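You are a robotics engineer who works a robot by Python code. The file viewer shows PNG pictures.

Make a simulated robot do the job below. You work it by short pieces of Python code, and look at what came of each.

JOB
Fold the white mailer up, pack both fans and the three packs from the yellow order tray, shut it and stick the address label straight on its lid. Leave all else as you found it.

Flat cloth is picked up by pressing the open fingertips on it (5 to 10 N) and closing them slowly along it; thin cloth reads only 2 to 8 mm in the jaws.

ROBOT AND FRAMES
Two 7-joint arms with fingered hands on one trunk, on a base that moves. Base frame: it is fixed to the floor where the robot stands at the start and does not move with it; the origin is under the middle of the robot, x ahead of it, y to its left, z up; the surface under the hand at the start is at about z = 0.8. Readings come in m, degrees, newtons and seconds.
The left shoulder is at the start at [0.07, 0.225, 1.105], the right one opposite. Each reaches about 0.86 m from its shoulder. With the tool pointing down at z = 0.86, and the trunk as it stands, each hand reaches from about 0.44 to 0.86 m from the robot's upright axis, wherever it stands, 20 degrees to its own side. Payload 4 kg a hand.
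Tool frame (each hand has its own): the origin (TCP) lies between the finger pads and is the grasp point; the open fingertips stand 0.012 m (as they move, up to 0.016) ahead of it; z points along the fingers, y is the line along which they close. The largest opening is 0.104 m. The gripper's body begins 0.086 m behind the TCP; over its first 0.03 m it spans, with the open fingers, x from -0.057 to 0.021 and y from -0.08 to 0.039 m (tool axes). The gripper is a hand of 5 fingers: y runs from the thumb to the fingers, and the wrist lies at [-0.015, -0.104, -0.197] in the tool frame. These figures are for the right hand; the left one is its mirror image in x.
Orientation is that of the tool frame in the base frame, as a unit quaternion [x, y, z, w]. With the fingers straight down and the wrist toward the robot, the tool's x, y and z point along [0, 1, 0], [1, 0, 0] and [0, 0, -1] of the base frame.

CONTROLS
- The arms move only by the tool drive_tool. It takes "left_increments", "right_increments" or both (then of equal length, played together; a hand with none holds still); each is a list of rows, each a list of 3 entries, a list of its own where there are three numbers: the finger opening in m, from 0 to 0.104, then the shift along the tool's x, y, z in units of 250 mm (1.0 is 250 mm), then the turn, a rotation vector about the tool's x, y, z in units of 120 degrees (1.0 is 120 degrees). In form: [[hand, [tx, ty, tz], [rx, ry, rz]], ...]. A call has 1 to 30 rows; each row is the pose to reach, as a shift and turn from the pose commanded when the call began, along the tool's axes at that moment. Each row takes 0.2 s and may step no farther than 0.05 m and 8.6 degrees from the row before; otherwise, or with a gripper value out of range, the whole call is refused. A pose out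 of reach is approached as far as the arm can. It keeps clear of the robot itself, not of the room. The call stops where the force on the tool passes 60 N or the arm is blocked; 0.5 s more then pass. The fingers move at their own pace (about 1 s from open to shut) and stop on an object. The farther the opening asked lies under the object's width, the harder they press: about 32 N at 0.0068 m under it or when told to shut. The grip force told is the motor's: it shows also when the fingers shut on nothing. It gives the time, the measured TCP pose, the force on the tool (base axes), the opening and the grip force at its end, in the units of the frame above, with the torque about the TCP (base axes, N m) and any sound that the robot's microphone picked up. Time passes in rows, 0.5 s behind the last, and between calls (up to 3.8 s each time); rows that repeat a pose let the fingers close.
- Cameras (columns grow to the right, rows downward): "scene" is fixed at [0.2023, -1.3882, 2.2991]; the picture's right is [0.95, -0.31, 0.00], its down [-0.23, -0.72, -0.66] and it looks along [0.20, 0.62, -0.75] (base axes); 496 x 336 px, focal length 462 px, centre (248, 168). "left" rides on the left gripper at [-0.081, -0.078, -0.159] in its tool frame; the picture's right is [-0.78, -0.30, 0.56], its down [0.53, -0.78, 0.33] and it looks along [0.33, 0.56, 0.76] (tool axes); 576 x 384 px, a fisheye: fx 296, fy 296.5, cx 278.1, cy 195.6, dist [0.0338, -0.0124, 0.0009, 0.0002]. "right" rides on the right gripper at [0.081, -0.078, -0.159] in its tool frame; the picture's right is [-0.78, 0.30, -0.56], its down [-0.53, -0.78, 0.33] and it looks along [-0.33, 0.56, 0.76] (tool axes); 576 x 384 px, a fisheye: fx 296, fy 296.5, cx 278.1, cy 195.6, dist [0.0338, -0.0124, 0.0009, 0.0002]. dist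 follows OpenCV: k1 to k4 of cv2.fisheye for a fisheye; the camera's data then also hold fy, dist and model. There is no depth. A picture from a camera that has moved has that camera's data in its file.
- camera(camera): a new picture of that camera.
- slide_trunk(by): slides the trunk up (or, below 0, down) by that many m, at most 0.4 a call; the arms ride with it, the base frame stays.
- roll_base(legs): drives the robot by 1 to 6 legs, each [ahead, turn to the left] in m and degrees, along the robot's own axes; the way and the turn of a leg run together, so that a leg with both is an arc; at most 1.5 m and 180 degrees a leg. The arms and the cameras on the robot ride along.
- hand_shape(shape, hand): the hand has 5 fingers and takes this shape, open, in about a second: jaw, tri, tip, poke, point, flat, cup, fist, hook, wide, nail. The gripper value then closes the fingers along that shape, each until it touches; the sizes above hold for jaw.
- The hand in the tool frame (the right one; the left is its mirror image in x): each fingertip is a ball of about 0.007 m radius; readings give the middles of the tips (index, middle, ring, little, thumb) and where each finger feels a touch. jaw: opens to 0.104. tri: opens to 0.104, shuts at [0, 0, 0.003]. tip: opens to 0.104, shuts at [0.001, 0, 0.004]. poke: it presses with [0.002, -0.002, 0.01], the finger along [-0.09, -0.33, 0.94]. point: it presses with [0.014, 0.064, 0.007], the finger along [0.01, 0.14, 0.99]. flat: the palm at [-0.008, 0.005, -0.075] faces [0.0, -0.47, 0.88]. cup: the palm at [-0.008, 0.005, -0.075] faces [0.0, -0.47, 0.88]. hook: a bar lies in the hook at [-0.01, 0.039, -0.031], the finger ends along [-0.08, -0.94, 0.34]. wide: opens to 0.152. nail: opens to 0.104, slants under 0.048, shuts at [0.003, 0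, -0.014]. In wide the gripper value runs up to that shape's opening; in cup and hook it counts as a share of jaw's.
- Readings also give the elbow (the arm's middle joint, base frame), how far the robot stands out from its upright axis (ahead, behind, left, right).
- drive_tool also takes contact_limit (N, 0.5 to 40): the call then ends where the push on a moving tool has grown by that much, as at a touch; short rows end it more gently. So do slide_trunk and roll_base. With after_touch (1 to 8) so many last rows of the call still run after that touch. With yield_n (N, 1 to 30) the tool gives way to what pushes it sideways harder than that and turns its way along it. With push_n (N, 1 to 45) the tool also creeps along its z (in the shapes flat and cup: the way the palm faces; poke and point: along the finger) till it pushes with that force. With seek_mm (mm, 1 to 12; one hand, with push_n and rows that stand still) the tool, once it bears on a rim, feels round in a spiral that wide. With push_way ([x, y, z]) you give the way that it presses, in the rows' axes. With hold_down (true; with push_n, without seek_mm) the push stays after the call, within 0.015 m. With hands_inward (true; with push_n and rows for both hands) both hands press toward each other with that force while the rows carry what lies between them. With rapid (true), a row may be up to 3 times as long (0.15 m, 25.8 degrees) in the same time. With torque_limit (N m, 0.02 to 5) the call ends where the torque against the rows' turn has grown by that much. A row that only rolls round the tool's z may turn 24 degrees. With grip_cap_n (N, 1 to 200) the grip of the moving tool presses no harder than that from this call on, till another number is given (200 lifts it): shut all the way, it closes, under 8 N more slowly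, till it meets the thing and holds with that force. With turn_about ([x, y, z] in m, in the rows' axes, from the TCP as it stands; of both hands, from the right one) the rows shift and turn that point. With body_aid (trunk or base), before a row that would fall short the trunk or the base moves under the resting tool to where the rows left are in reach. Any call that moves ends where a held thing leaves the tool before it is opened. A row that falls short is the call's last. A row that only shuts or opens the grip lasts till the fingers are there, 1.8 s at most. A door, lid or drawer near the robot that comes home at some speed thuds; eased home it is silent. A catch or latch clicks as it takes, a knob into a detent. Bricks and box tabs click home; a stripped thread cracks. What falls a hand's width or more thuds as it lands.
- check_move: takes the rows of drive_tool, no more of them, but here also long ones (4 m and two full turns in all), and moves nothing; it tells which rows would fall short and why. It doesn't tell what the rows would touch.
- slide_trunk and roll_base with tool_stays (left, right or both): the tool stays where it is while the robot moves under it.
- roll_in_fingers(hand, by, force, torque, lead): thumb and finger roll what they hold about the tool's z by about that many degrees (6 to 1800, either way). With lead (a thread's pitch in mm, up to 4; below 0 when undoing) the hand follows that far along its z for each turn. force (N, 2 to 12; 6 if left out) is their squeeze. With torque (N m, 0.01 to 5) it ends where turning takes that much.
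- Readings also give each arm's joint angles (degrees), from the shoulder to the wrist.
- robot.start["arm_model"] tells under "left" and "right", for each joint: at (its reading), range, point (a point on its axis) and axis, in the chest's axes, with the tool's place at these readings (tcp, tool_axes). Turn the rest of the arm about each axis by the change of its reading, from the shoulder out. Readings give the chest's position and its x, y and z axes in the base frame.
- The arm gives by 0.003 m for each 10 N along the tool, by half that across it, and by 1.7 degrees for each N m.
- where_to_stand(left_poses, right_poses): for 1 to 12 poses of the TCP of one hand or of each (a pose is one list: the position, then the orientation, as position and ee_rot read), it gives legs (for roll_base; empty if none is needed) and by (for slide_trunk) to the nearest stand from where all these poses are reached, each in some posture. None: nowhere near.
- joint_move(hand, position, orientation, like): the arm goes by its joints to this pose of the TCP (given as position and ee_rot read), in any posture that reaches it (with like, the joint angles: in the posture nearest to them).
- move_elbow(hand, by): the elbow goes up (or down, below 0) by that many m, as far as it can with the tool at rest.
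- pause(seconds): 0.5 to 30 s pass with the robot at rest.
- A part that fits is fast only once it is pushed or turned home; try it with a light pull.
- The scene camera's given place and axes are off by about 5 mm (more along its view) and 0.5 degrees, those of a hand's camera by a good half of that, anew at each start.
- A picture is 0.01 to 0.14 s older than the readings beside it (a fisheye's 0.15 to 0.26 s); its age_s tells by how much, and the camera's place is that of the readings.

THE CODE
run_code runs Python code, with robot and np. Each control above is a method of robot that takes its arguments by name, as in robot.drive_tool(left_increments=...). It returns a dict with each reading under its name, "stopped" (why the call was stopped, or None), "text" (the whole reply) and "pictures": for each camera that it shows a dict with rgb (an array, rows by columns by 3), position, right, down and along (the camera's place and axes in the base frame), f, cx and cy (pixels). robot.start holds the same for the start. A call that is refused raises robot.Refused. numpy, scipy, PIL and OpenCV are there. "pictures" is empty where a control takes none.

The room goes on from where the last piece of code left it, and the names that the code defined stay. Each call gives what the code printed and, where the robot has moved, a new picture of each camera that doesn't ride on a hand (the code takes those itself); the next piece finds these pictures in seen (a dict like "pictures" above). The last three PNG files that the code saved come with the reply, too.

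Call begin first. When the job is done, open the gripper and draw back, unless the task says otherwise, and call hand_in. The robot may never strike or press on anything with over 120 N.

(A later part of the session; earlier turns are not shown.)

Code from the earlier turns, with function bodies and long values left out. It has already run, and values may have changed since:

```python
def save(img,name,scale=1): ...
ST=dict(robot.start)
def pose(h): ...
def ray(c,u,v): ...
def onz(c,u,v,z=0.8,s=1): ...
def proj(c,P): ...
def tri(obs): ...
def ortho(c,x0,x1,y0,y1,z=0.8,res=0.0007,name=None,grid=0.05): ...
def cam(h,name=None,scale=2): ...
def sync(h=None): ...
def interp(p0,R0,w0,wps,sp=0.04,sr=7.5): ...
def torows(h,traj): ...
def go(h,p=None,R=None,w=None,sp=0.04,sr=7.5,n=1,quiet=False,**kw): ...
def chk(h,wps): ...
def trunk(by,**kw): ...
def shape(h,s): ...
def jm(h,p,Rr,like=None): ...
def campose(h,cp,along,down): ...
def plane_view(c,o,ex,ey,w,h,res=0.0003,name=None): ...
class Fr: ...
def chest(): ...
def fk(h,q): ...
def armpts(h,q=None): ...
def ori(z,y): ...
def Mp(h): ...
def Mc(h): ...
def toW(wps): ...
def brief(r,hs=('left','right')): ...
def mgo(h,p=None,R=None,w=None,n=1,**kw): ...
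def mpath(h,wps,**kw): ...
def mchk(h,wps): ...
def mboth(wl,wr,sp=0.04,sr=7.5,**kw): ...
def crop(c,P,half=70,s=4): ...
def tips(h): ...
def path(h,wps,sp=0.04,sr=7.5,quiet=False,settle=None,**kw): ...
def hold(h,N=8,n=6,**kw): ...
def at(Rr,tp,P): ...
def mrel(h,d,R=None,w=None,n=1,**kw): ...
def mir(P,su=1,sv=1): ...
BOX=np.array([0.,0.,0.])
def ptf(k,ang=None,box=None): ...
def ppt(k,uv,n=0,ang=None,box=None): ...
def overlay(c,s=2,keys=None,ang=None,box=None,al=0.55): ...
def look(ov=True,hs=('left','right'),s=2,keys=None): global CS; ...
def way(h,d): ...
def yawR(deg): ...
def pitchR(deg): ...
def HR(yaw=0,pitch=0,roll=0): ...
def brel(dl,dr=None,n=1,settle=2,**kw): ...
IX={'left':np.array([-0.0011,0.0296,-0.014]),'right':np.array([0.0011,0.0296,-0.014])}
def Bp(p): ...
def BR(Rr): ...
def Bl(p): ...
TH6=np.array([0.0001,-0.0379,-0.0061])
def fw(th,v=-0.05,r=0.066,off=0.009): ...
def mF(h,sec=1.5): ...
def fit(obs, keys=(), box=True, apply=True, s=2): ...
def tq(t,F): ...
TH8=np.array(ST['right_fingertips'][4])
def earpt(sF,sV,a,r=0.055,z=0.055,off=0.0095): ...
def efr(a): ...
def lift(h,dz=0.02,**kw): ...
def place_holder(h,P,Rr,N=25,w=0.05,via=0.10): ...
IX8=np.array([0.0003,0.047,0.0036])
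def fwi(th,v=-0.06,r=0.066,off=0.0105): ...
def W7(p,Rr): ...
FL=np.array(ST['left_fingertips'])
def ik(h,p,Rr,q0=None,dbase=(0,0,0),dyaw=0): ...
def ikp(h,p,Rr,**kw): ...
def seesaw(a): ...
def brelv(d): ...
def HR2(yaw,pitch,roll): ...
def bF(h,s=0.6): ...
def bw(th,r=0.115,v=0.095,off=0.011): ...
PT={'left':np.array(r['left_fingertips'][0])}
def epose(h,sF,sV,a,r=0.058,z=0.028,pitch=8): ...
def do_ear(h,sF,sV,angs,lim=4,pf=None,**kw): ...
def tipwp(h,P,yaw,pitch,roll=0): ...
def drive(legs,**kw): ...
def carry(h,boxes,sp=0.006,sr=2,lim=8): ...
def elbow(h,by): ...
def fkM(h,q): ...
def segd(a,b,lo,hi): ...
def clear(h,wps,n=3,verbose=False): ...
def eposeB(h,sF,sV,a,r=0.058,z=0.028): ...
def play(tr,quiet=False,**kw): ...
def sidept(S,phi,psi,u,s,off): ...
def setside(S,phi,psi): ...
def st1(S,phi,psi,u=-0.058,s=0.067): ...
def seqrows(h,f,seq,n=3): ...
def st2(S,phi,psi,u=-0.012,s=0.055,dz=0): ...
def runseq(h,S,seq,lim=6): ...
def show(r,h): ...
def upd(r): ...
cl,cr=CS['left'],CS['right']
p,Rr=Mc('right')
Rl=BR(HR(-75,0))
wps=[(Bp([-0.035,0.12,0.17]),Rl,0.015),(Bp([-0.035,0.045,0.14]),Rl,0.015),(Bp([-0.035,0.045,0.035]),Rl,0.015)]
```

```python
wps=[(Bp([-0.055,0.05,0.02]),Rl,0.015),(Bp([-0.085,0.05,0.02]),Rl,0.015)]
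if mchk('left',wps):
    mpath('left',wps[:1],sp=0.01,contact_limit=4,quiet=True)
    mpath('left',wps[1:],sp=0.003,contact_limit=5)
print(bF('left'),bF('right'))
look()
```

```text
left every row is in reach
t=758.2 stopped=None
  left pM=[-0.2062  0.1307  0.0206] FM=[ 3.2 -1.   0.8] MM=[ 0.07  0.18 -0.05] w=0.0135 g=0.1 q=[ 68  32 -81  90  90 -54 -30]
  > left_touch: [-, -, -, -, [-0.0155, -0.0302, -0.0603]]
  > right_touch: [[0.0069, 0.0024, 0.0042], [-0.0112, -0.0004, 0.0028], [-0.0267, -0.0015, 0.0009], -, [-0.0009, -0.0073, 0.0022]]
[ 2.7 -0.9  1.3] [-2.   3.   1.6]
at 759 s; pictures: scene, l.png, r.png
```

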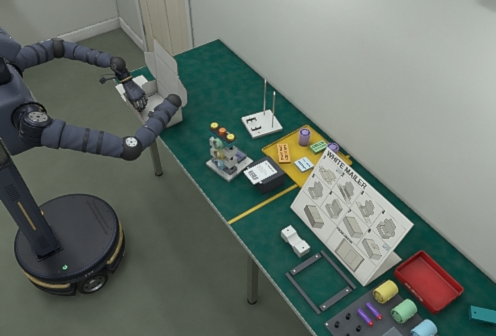

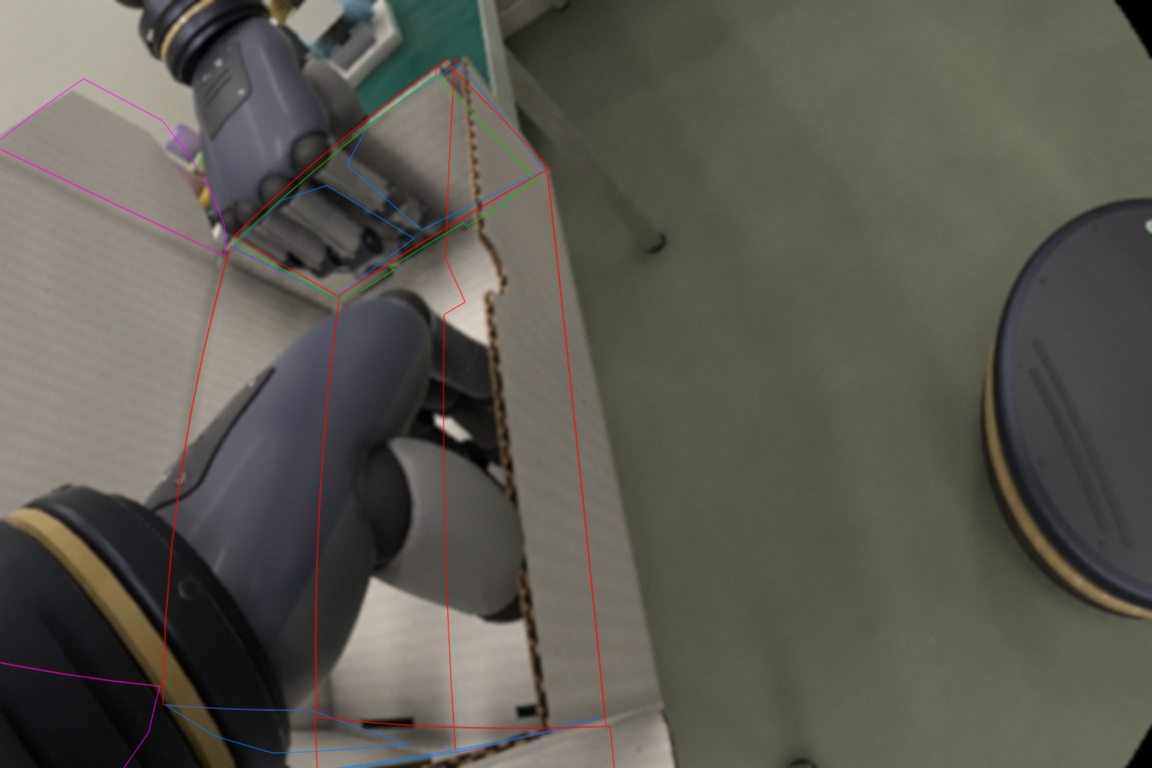

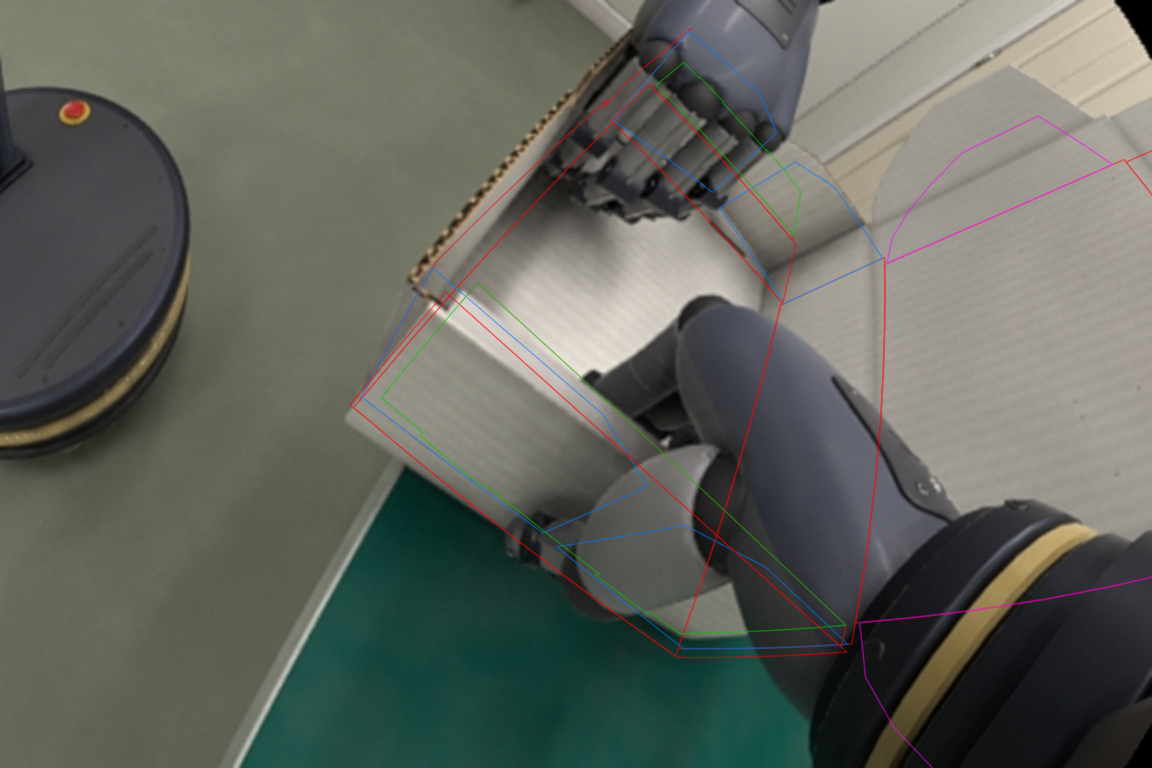

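```python
cl,cr=CS['left'],CS['right']
fit([(cl,'base',(-0.0805,0.124),(662,706)),(cl,'base',(0.0805,0.124),(333,718)),(cr,'base',(-0.0805,-0.124),(347,418)),(cr,'base',(0.0805,0.124),(768,282))])
print(Bp([-0.0755,0.289,0]))
p,Rr=Mc('left')
mpath('left',[(p+[0.025,0,0],Rr,0.015),(p+[0.025,0,0.13],Rr,0.015),(Bp([-0.07,0.25,0.16]),Rr,0.015)],sp=0.02,quiet=True)
look()
```

```text
box [-0.1345  0.0741 -0.944 ] {} res [-10.  -3.   5.  10.  -6.  -0.  -2.  -3.]
[-0.2052  0.3643  0.    ]
at 764 s; pictures: scene, l.png, r.png
```

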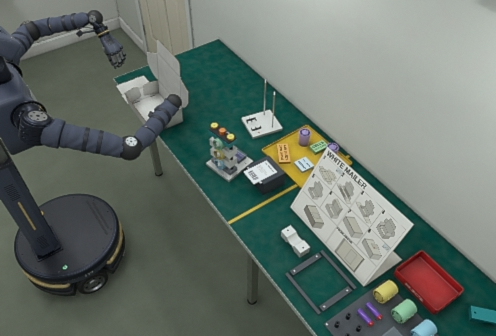

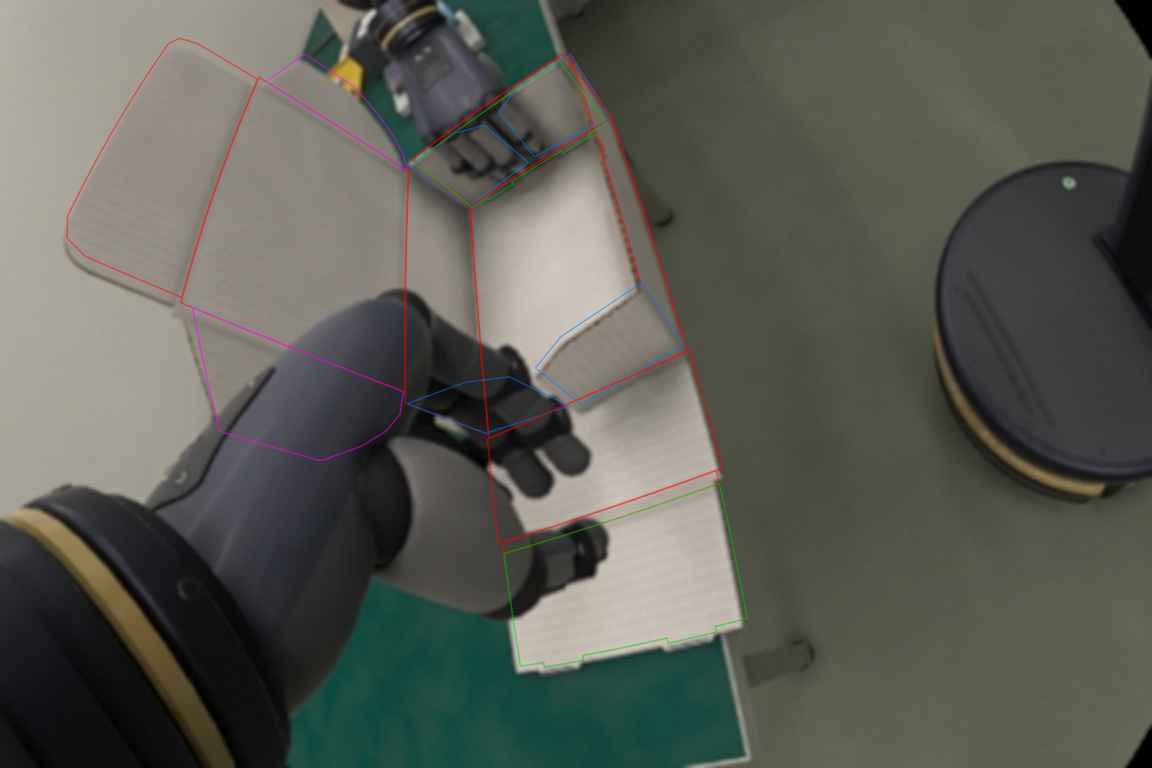

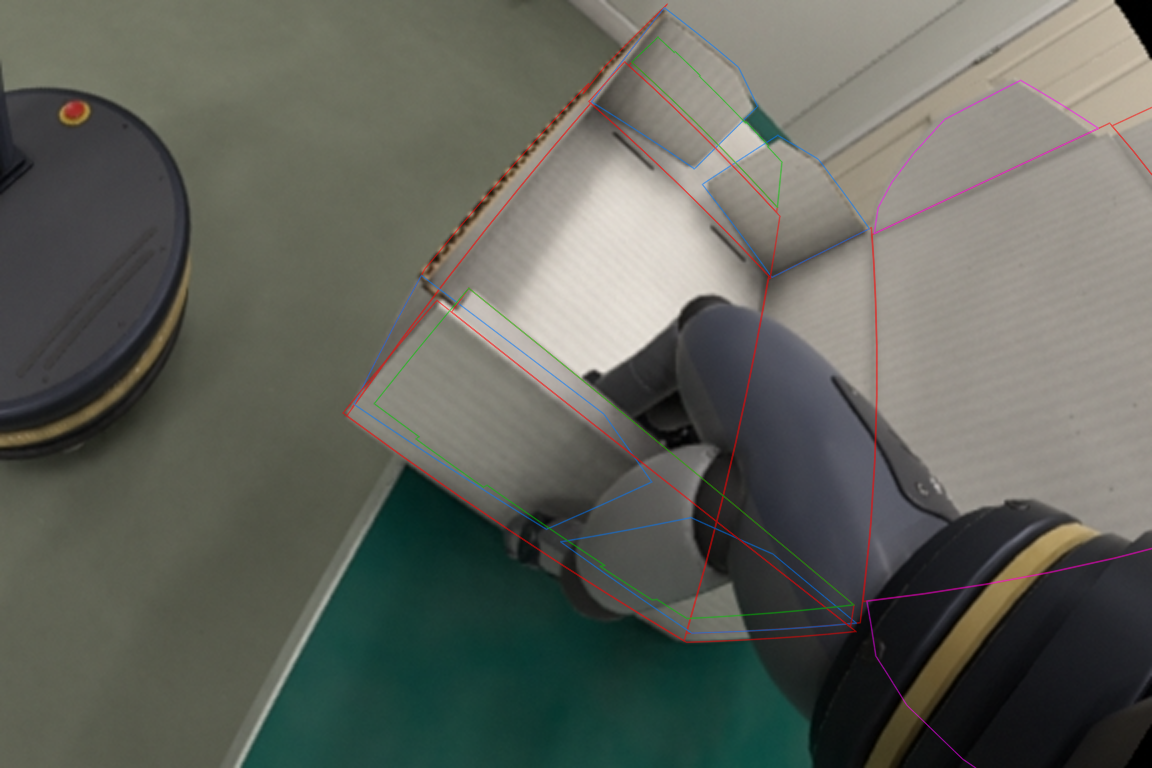

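```python
BOX[:]=[-0.1335,0.0755,-1.2]
Rl=BR(HR2(-85,0,0))
wps=[(Bp([-0.035,0.12,0.17]),Rl,0.015),(Bp([-0.04,0.05,0.14]),Rl,0.015),(Bp([-0.045,0.05,0.025]),Rl,0.015),(Bp([-0.062,0.05,0.025]),Rl,0.015)]
if mchk('left',wps):
    mpath('left',wps[:2],quiet=True)
    mpath('left',wps[2:],sp=0.01,contact_limit=4)
    pr,Rr=Mc('right'); pl,_=Mc('left')
    mboth([(pl+[-0.021,0,0],Rl,None,8)],[(pr+[-0.007,0,0],yawR(7)*Rr,None,8)],sp=0.003,sr=2,contact_limit=6)
    print(bF('left'),bF('right'))
    p,Rr=Mc('left')
    mpath('left',[(p+[0.025,0,0],Rr,0.015),(p+[0.025,0,0.13],Rr,0.015),(Bp([-0.08,0.25,0.16]),BR(HR(-75,0)),0.015)],sp=0.02,quiet=True)
BOX[:]=[-0.146,0.075,2]
look()
```

```text
left every row is in reach
t=771.3 stopped=None
  left pM=[-0.1948  0.1253  0.023 ] FM=[ 0.6 -0.3  0.2] MM=[ 0.01 -0.    0.  ] w=0.0146 g=0.0 q=[ 66  29 -78  84  93 -58 -41]
  > right_touch: [[0.0062, 0.002, 0.0042], [-0.0092, -0.0002, 0.0028], [-0.027, -0.0034, -0.0003], -, [0.0007, -0.008, 0.0035]]
t=773.3 stopped=None
  left pM=[-0.2162  0.1263  0.0238] FM=[ 1.3 -0.3  0.4] MM=[0.   0.05 0.06] w=0.0145 g=0.0 q=[ 66  32 -78  90  91 -57 -37]
  right pM=[-0.155  -0.0427  0.0233] FM=[-1.4  0.8  0.2] MM=[-0.01  0.03  0.04] w=0.0004 g=32.4 q=[ 65  33 -69  68 104 -76 -73]
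  > left_touch: [[-0.014, 0.0227, -0.0092], -, -, -, -]
  > right_touch: [[0.0061, 0.0014, 0.0041], [-0.0087, -0.0006, 0.0023], [-0.0264, -0.0041, -0.0005], -, [0.001, -0.0084, 0.003]]
[ 1.4 -1.   0.2] [-1.2  0.8  0. ]
at 779 s; pictures: scene, l.png, r.png
```

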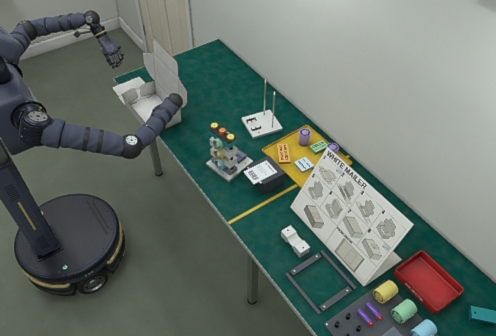

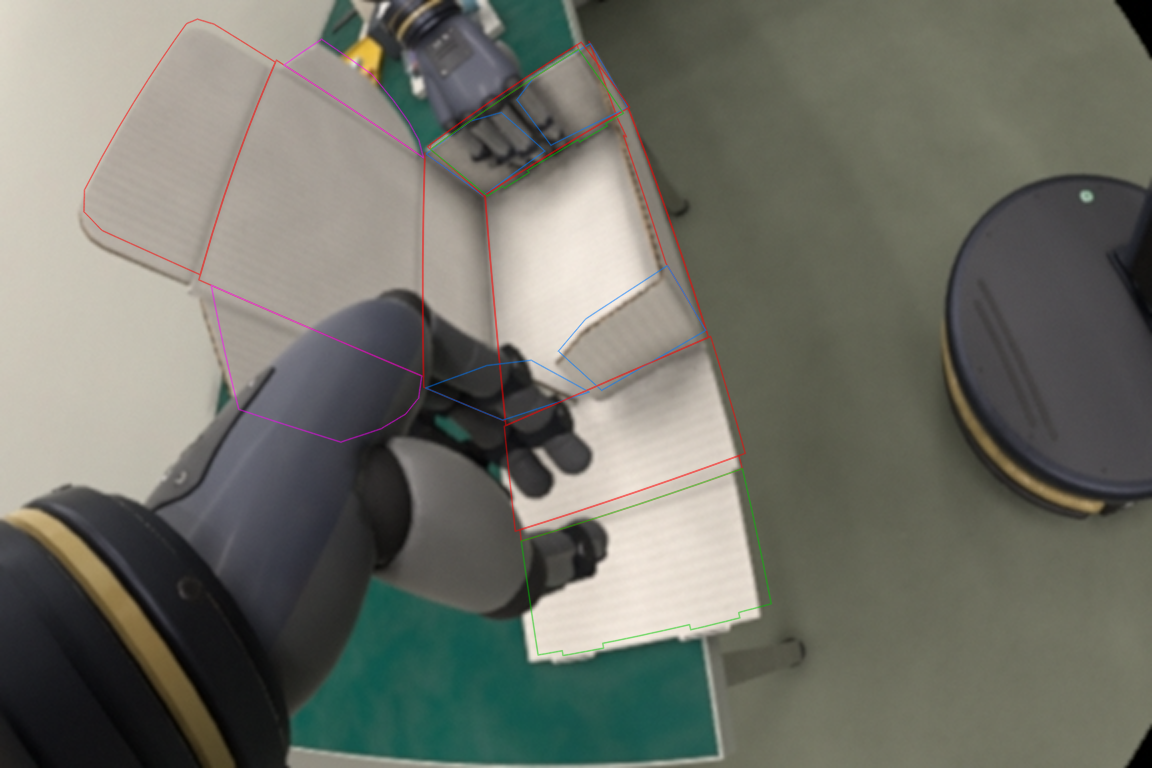

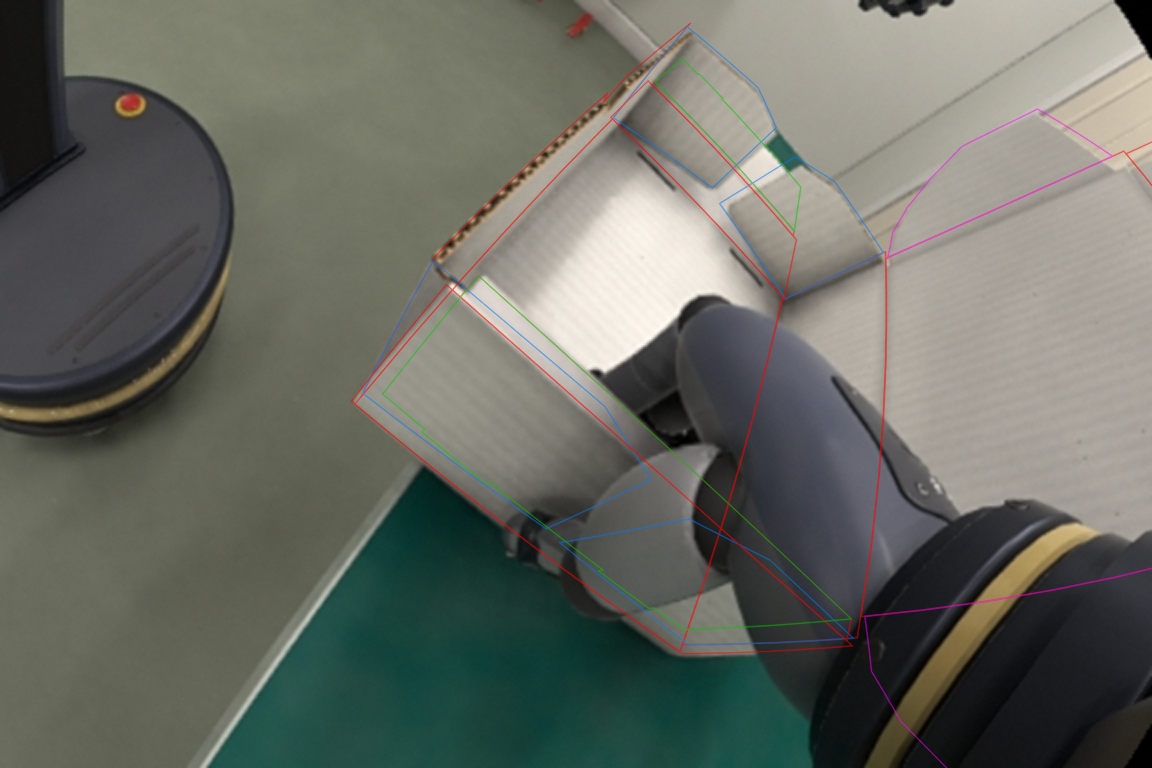

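```python
cl,cr=CS['left'],CS['right']
fit([(cl,'iL',(0.0755,0.289),(530,661)),(cl,'iL',(-0.0755,0.289),(759,615)),(cr,'base',(-0.0805,-0.124),(354,402)),(cr,'base',(0.0805,-0.124),(680,655)),(cr,'base',(0.0805,0.124),(783,303))])
print(Bp([-0.0755,0.289,0]))
for i in range(2):
    r=mgo('right',None,None,0.035,n=4,quiet=True)
sync('right'); p,Rr=Mc('right')
wps=[(p+[0,0,0.05],Rr,0.035),(p+[0,0,0.10],BR(HR(85,0)),0.035)]
if mchk('right',wps): mpath('right',wps,sp=0.012,contact_limit=5)
print(mchk('right',[(Bp([-0.012,-0.05,0.13]),BR(HR(85,0)),0.05),(Bp([-0.012,-0.05,0.004]),BR(HR(85,0)),0.05)]))
look()
```

```text
box [-0.1439  0.0758  1.0544] {} res [-1. -6.  0. -5.  4. -2. -1. -2.  3. -1.]
[-0.2247  0.3634  0.    ]
right every row is in reach
t=787.2 stopped=None
  right pM=[-0.156  -0.0418  0.1247] FM=[-0.9 -0.  -0.6] MM=[-0.    0.05  0.01] w=0.0330 g=0.0 q=[ 72  39 -66  82 102 -74 -48]
right every row is in reach
True
at 787 s; pictures: scene, l.png, r.png
```

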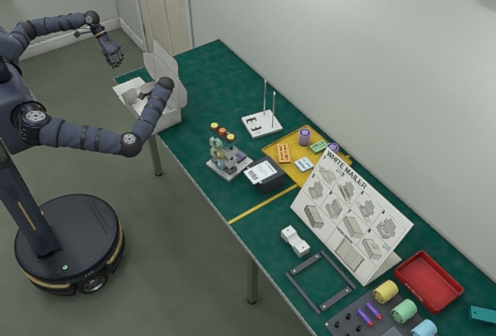

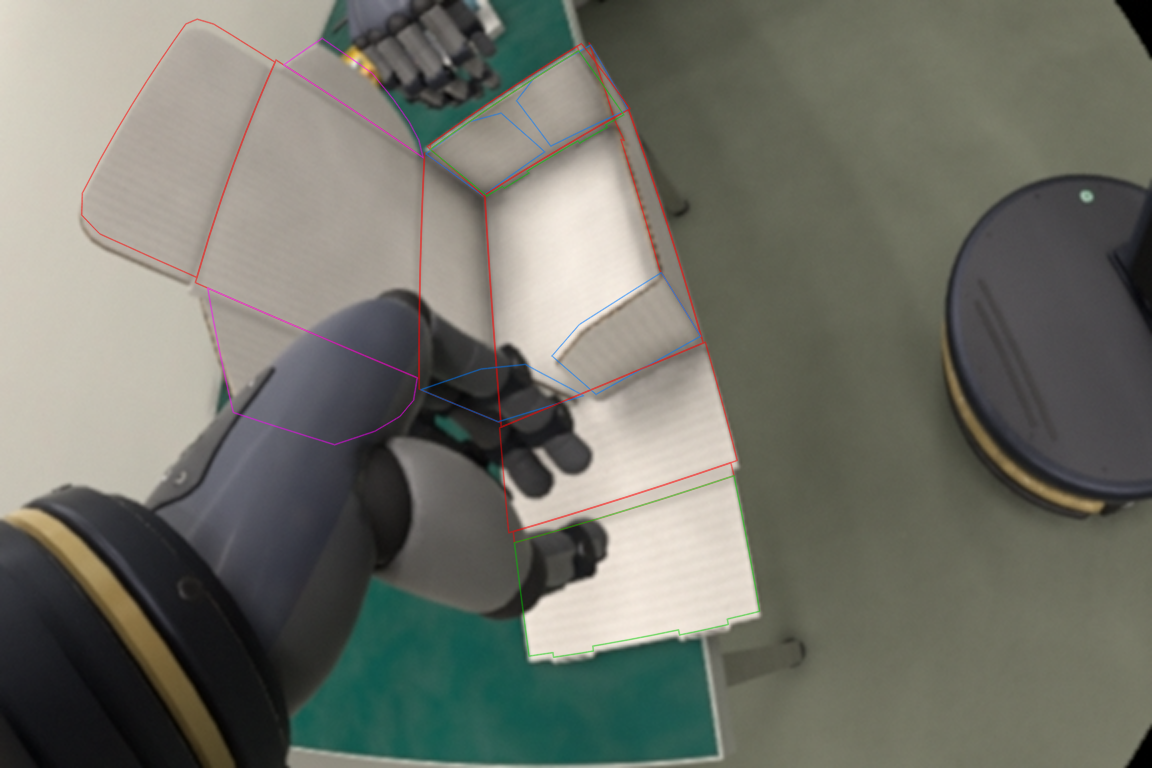

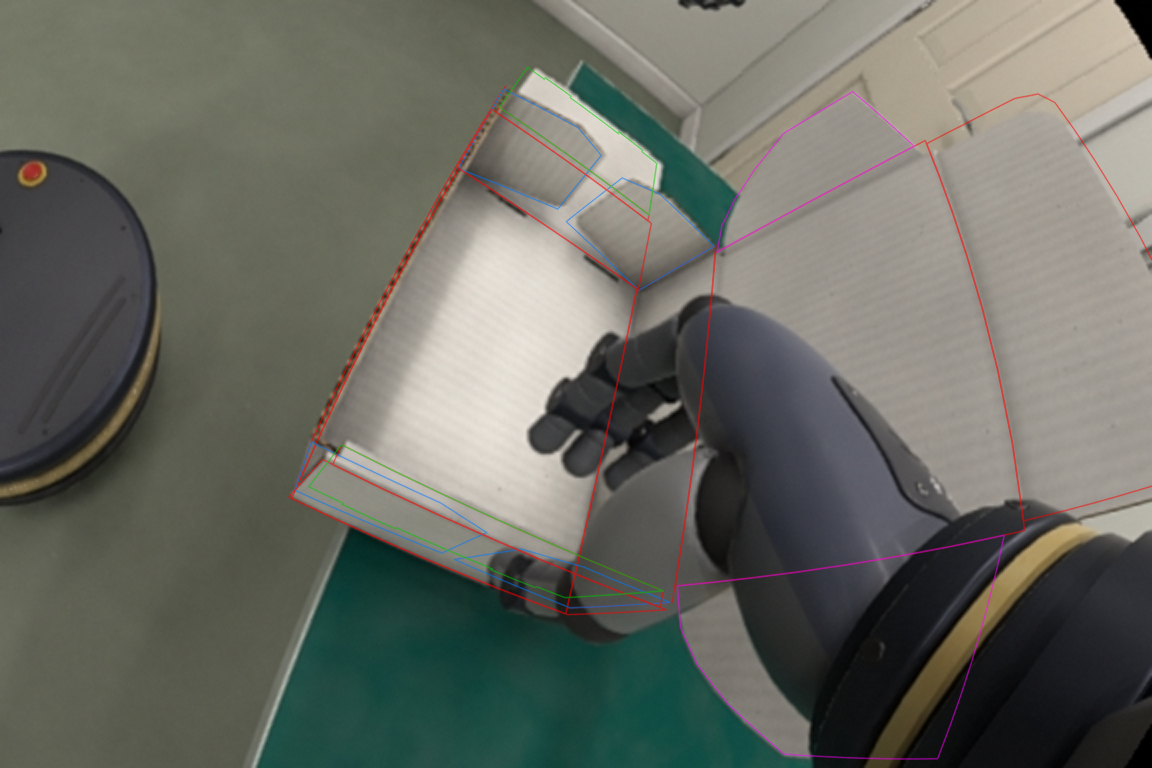

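```python
cl,cr=CS['left'],CS['right']
fit([(cr,'eBL',(0.0835,0.1975),(577,221))],keys=('eBL',),box=False)
BOX[1]+=0.001
place_holder('right',(-0.012,-0.05),HR(85,0),25,via=0.13)
shape('left','nail')
p0,R0=st1('L',-3,0); out=yawR(BOX[2]).apply([0,0.04,0])
seq=[(0,0),(8,8),(16,16),(26,25),(40,28),(55,28),(70,28),(80,32),(88,38),(90,52),(90,68),(90,82)]
wps=[(p0+out+[0,0,0.08],R0,0.06),(p0+out,R0,0.06),(p0,R0,0.06)]+[(*st1('L',*s),0.06) for s in seq]
print(mchk('left',wps))
q=None
for p,Rr,w in wps: q=ikp('left',p,Rr,q0=q)
print(TH6, R0.apply(TH6)+p0, ST['left_fingertips'])
```

```text
box [-0.1439  0.0758  1.0544] {'eBL': np.float64(75.9)} res [-7. -6.]
  dev right [-0.0012  0.001   0.0111] 0.1 deg
t=790.7 stopped=stopped in row 6 (right hand): the force on the tool changed by as much as was asked; the commanded pose now lies on the row's line, as far along as the tool got
  right pM=[-0.1559  0.0279  0.0151] FM=[1.2 0.1 0.7] MM=[ 0.01 -0.02 -0.01] w=0.0494 g=0.0 q=[ 64  30 -72  75  95 -63 -50]
  > right_touch: [-, [-0.0066, 0.032, 0.0116], -, -, -]
  > stopped in row 6 (right hand): the force on the tool changed by as much as was asked; the commanded pose now lies on the row's line, as far along as the tool got
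t=792.2 stopped=None
  right pM=[-0.1562  0.0288  0.015 ] FM=[-2.3 -1.1 24.5] MM=[-0.26  0.04  0.04] w=0.0513 g=0.1 q=[ 64  29 -72  75  95 -62 -50]
  > left_mean force: [0.09, 0.09, -0.06]
  > right_mean force: [-0.93, -1.31, 18.73]
  > right_touch: [[0.0096, 0.0333, 0.011], [-0.0079, 0.0314, 0.0119], -, -, [0.0035, -0.0383, 0.0114]]
left nail [[-0.0005, 0.0579, 0.0018], [0.0087, -0.0042, -0.0443], [0.0249, -0.0071, -0.0524], [0.0358, -0.0089, -0.0562], [0.0001, -0.0588, 0.0011]] 0.0915
left every row is in reach
True
   left [ 45.  49. -45.  60. 145. -88. -97.] err 0mm 0deg elbow [-0.5   0.56  0.2 ] wrist [-0.2   0.58  0.15]
   left [  43.   42.  -47.   45.  142.  -92. -108.] err 0mm 0deg elbow [-0.49  0.53  0.17] wrist [-0.2   0.58  0.07]
   left [  41.   41.  -47.   53.  142.  -86. -105.] err 0mm 0deg elbow [-0.49  0.53  0.17] wrist [-0.2   0.54  0.07]
   left [  41.   42.  -47.   54.  142.  -85. -104.] err 0mm 0deg elbow [-0.49  0.53  0.17] wrist [-0.2   0.54  0.08]
   left [  42.   45.  -46.   60.  143.  -83. -100.] err 0mm 0deg elbow [-0.5   0.54  0.18] wrist [-0.2   0.54  0.11]
   left [ 43.  48. -46.  67. 143. -80. -95.] err 0mm 0deg elbow [-0.5   0.55  0.19] wrist [-0.2   0.53  0.14]
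   left [ 47.  50. -48.  76. 137. -74. -86.] err 0mm 0deg elbow [-0.5   0.56  0.21] wrist [-0.19  0.5   0.2 ]
   left [ 53.  50. -51.  83. 130. -70. -75.] err 0mm 0deg elbow [-0.49  0.56  0.23] wrist [-0.19  0.46  0.25]
   left [ 59.  48. -55.  88. 123. -67. -65.] err 0mm 0deg elbow [-0.47  0.55  0.24] wrist [-0.19  0.41  0.28]
   left [ 64.  44. -59.  91. 116. -66. -55.] err 0mm 0deg elbow [-0.44  0.53  0.25] wrist [-0.19  0.36  0.31]
   left [ 66.  40. -61.  91. 113. -64. -51.] err 0mm 0deg elbow [-0.43  0.52  0.25] wrist [-0.19  0.32  0.31]
   left [ 66.  37. -63.  91. 111. -61. -49.] err 0mm 0deg elbow [-0.41  0.5   0.25] wrist [-0.19  0.29  0.31]
   left [ 66.  34. -64.  90. 109. -60. -48.] err 0mm 0deg elbow [-0.41  0.49  0.24] wrist [-0.19  0.28  0.3 ]
   left [ 65.  33. -65.  89. 108. -58. -48.] err 0mm 0deg elbow [-0.41  0.48  0.24] wrist [-0.19  0.26  0.28]
   left [ 64.  31. -66.  88. 107. -57. -49.] err 0mm 0deg elbow [-0.41  0.48  0.23] wrist [-0.19  0.26  0.27]
[ 0.0001 -0.0379 -0.0061] [-0.207   0.3539 -0.0168] [[-0.0005, 0.0579, 0.0018], [0.0087, -0.0042, -0.0443], [0.0249, -0.0071, -0.0524], [0.0358, -0.0089, -0.0562], [0.0001, -0.0588, 0.0011]]
at 793 s; pictures: scene
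```

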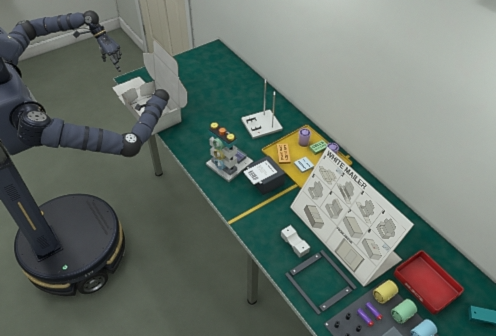

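```python
mpath('left',wps[:1],quiet=True)
r=mpath('left',wps[1:2],sp=0.01,contact_limit=4)
if not r['stopped']:
    r=mpath('left',wps[2:3],sp=0.006,contact_limit=4)
print(tips('left')[[0,4]])
look()
```

```text
t=801.9 stopped=None
  left pM=[-0.2074  0.363   0.0073] FM=[-0.2  0.4  0.7] MM=[ 0.01 -0.03  0.01] w=0.0597 g=0.1 q=[  43   42  -47   44  141  -93 -108]
  > right_touch: [[0.0107, 0.0323, 0.012], [-0.0071, 0.0308, 0.0112], -, -, [0.0047, -0.0346, 0.0119]]
t=803.9 stopped=None
  left pM=[-0.2072  0.324   0.0048] FM=[ 1.   0.2 -0.4] MM=[-0.02  0.01  0.  ] w=0.0597 g=0.1 q=[  42   42  -48   52  142  -86 -106]
  > right_touch: [[0.0102, 0.0351, 0.0123], [-0.0074, 0.0316, 0.011], -, -, [0.0041, -0.0377, 0.012]]
[[-0.2057  0.3018  0.0342]
 [-0.2092  0.3548 -0.0178]]
at 804 s; pictures: scene, l.png, r.png
```

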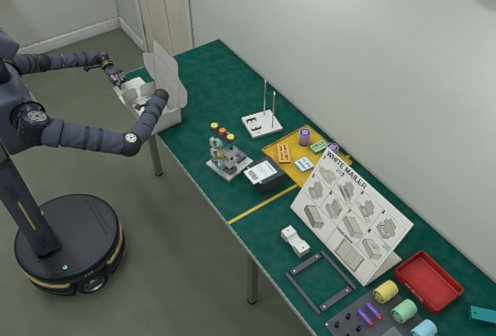

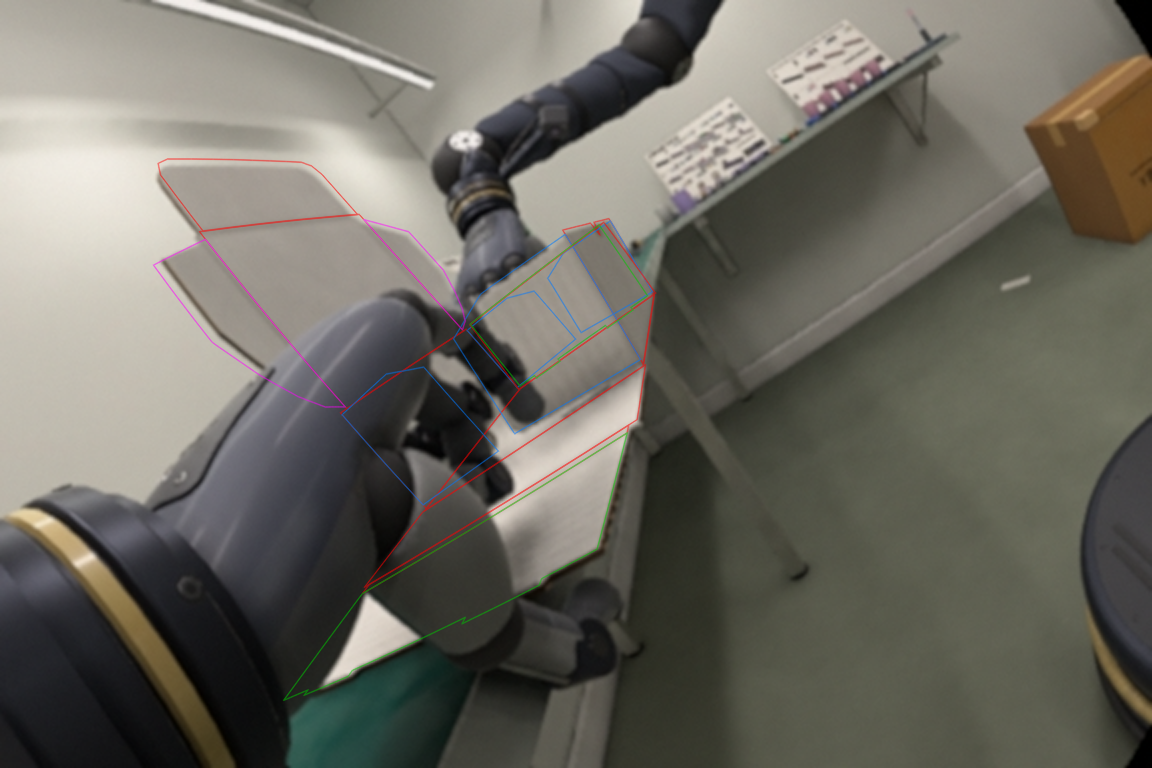

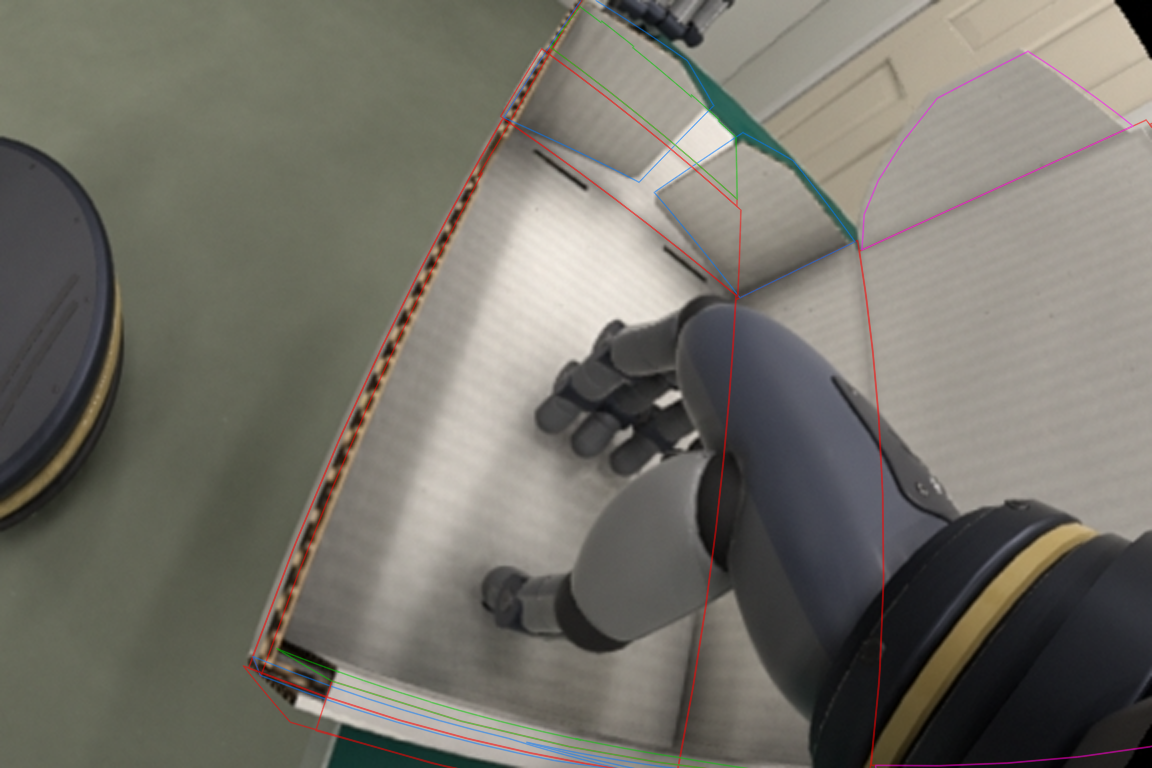

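```python
def run1(h,S,seq,lim=6):
    for a,b in zip(seq[:-1],seq[1:]):
        rows=[(*st1(S,*(np.array(a)*(1-t)+np.array(b)*t)),0.06) for t in (1/3,2/3,1)]
        r=mpath(h,rows,sp=0.006,sr=4,quiet=True,contact_limit=lim)
        print(b,bF(h,0.5),[None if t is None else 1 for t in (ST[h+'_touch'] or [])]); setside(S,*b)
        if r['stopped']: return False
    return True
run1('left','L',[(-3,0),(0,0),(8,8),(16,16),(26,25)])
look()
```

```text
(0, 0) [ 0.7  0.  -0. ] []
(8, 8) [ 0.3 -0.  -0.4] [None, None, None, None, 1]
(16, 16) [-0.2  0.3 -0.6] [None, None, None, None, 1]
(26, 25) [ 0.2  0.4 -0.7] [None, None, None, None, 1]
at 814 s; pictures: scene, l.png, r.png
```

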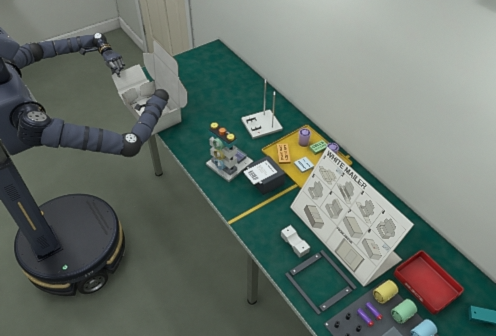

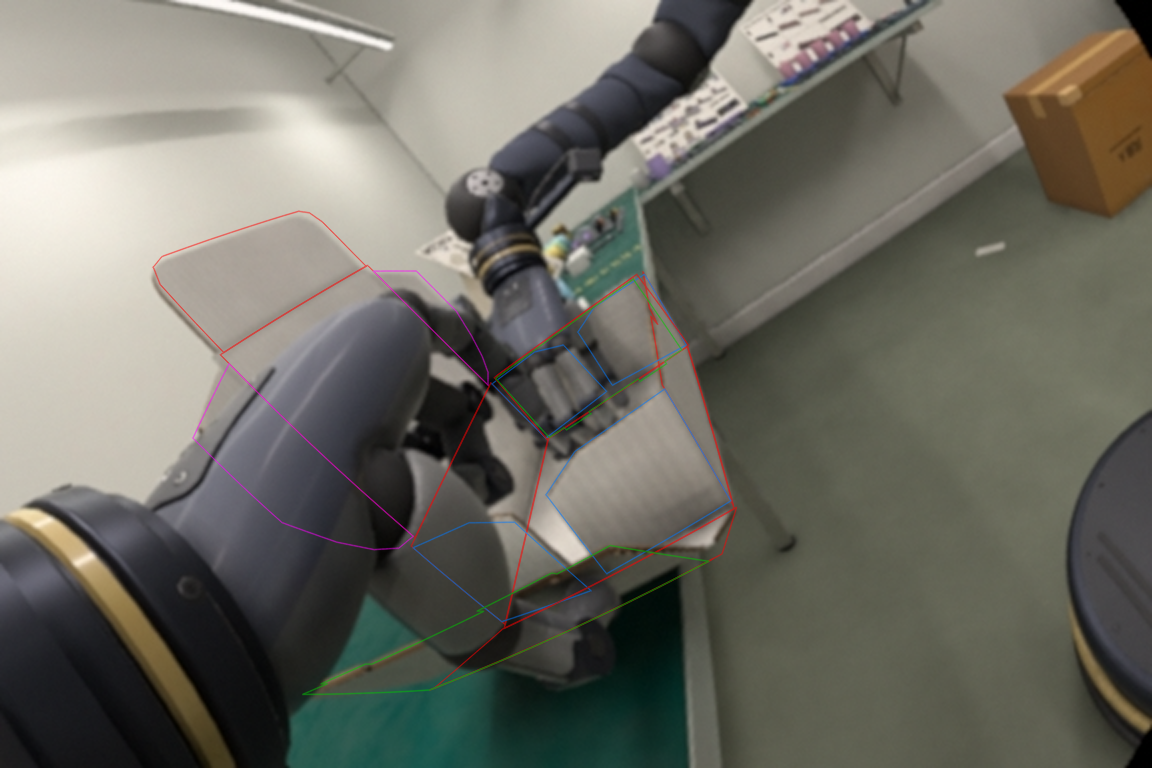

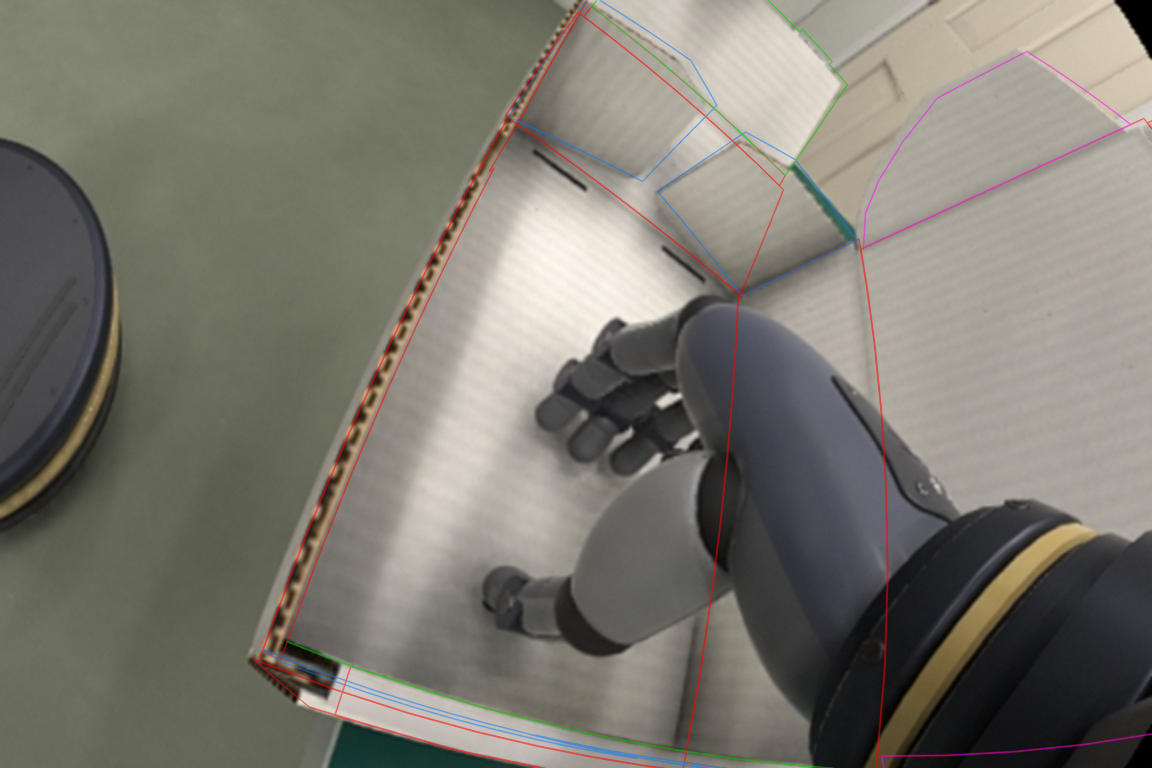

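```python
run1('left','L',[(26,25),(40,28),(55,28),(70,28),(80,32)])
look()
```

```text
(40, 28) [-0.9  0.6 -0.4] [None, None, None, None, 1]
(55, 28) [-0.2  0.4 -0.7] [None, None, None, None, 1]
  dev left [-0.0109  0.0312 -0.006 ] 4.2 deg
t=820.7 stopped=stopped in row 4 (left hand): the force on the tool changed by as much as was asked; the commanded pose now lies on the row's line, as far along as the tool got
  left pM=[-0.2055  0.2243  0.1538] FM=[ 0.4  5.  -1.2] MM=[ 0.02 -0.04  0.  ] w=0.0602 g=0.0 q=[ 60  48 -56  89 122 -66 -63]
  > left_touch: [-, -, -, -, [0.0001, -0.0315, -0.0052]]
  > right_touch: [[0.0091, 0.0349, 0.0112], -, -, -, [0.0033, -0.0352, 0.0115]]
  > stopped in row 4 (left hand): the force on the tool changed by as much as was asked; the commanded pose now lies on the row's line, as far along as the tool got
(70, 28) [-0.7  5.2 -1.8] [None, None, None, None, 1]
at 821 s; pictures: scene, l.png, r.png
```

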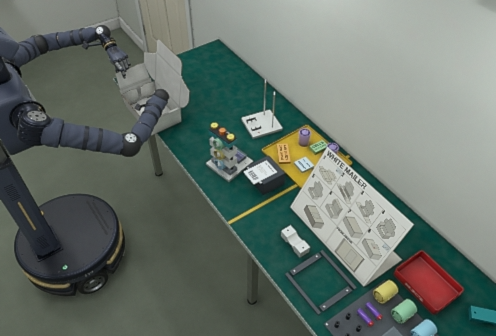

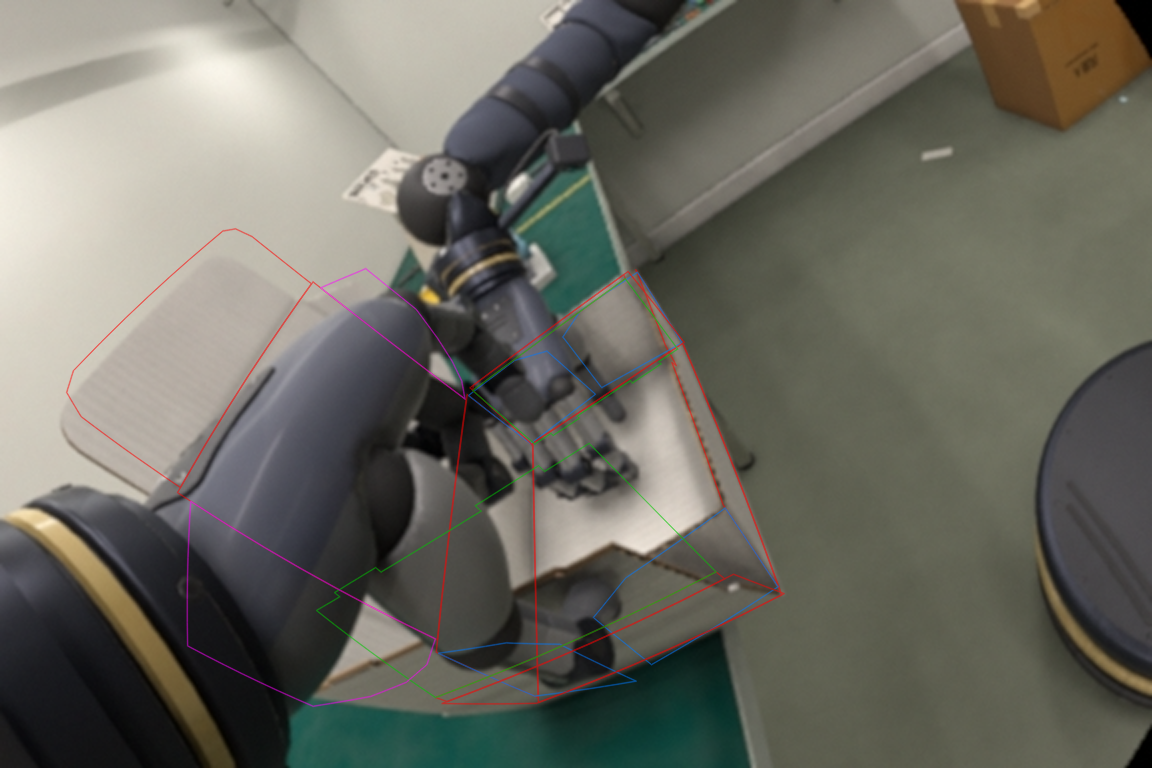

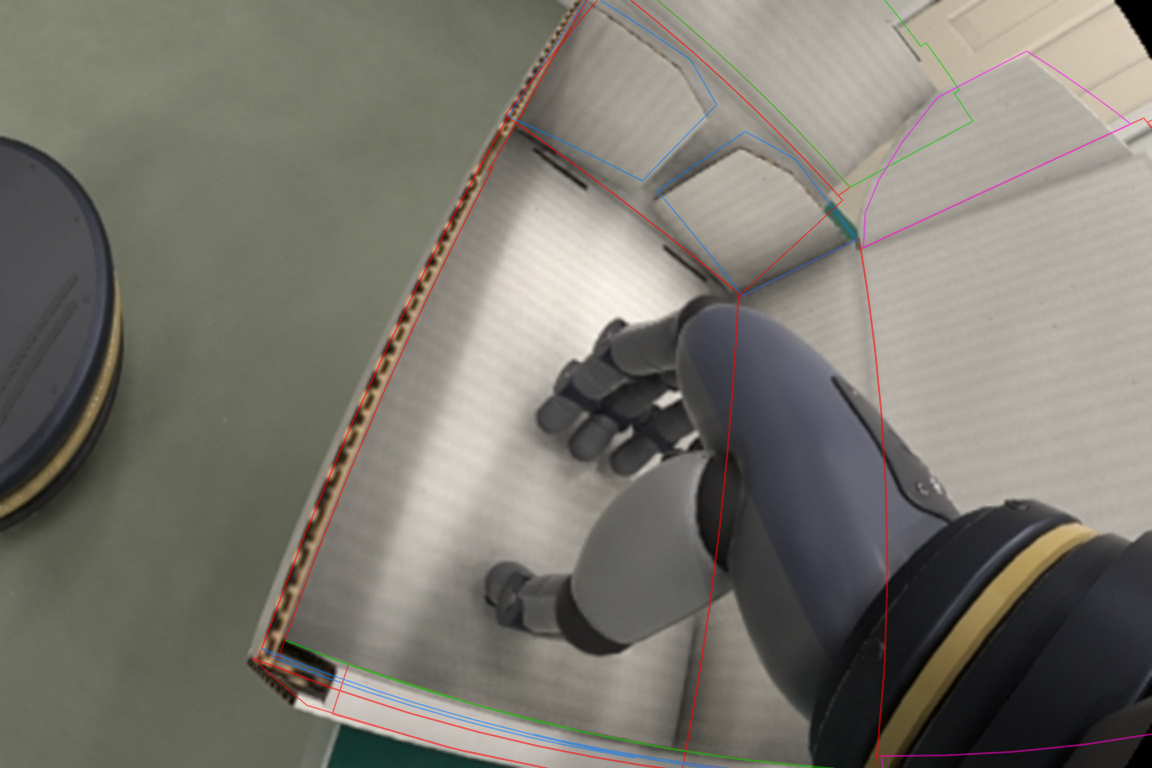

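```python
sync('left')
seq=[(55,28),(45,22),(36,12),(28,3),(20,0),(15,0)]
wps=[(*st1('L',*s),0.06,3) for s in seq]
if mchk('left',wps): mpath('left',wps,sp=0.008,sr=4,quiet=True,contact_limit=7)
print(bF('left'),ST['left_touch'])
setside('L',25,0)
look()
print(TH6,TH8,IX8,IX,PT,FL)
```

```text
left every row is in reach
[-0.3  0.1 -0. ] None
[ 0.0001 -0.0379 -0.0061] [-0.0001 -0.0482  0.0026] [0.0003 0.047  0.0036] {'left': array([-0.0011,  0.0296, -0.014 ]), 'right': array([ 0.0011,  0.0296, -0.014 ])} {'left': array([-0.0146,  0.0601,  0.0024]), 'right': array([0.0141, 0.0627, 0.0002])} [[-0.0128  0.0961 -0.0252]
 [ 0.0123  0.106  -0.019 ]
 [ 0.0329  0.0973 -0.0238]
 [ 0.0548  0.0768 -0.0378]
 [-0.0397  0.0576 -0.0472]]
at 828 s; pictures: scene, l.png, r.png
```

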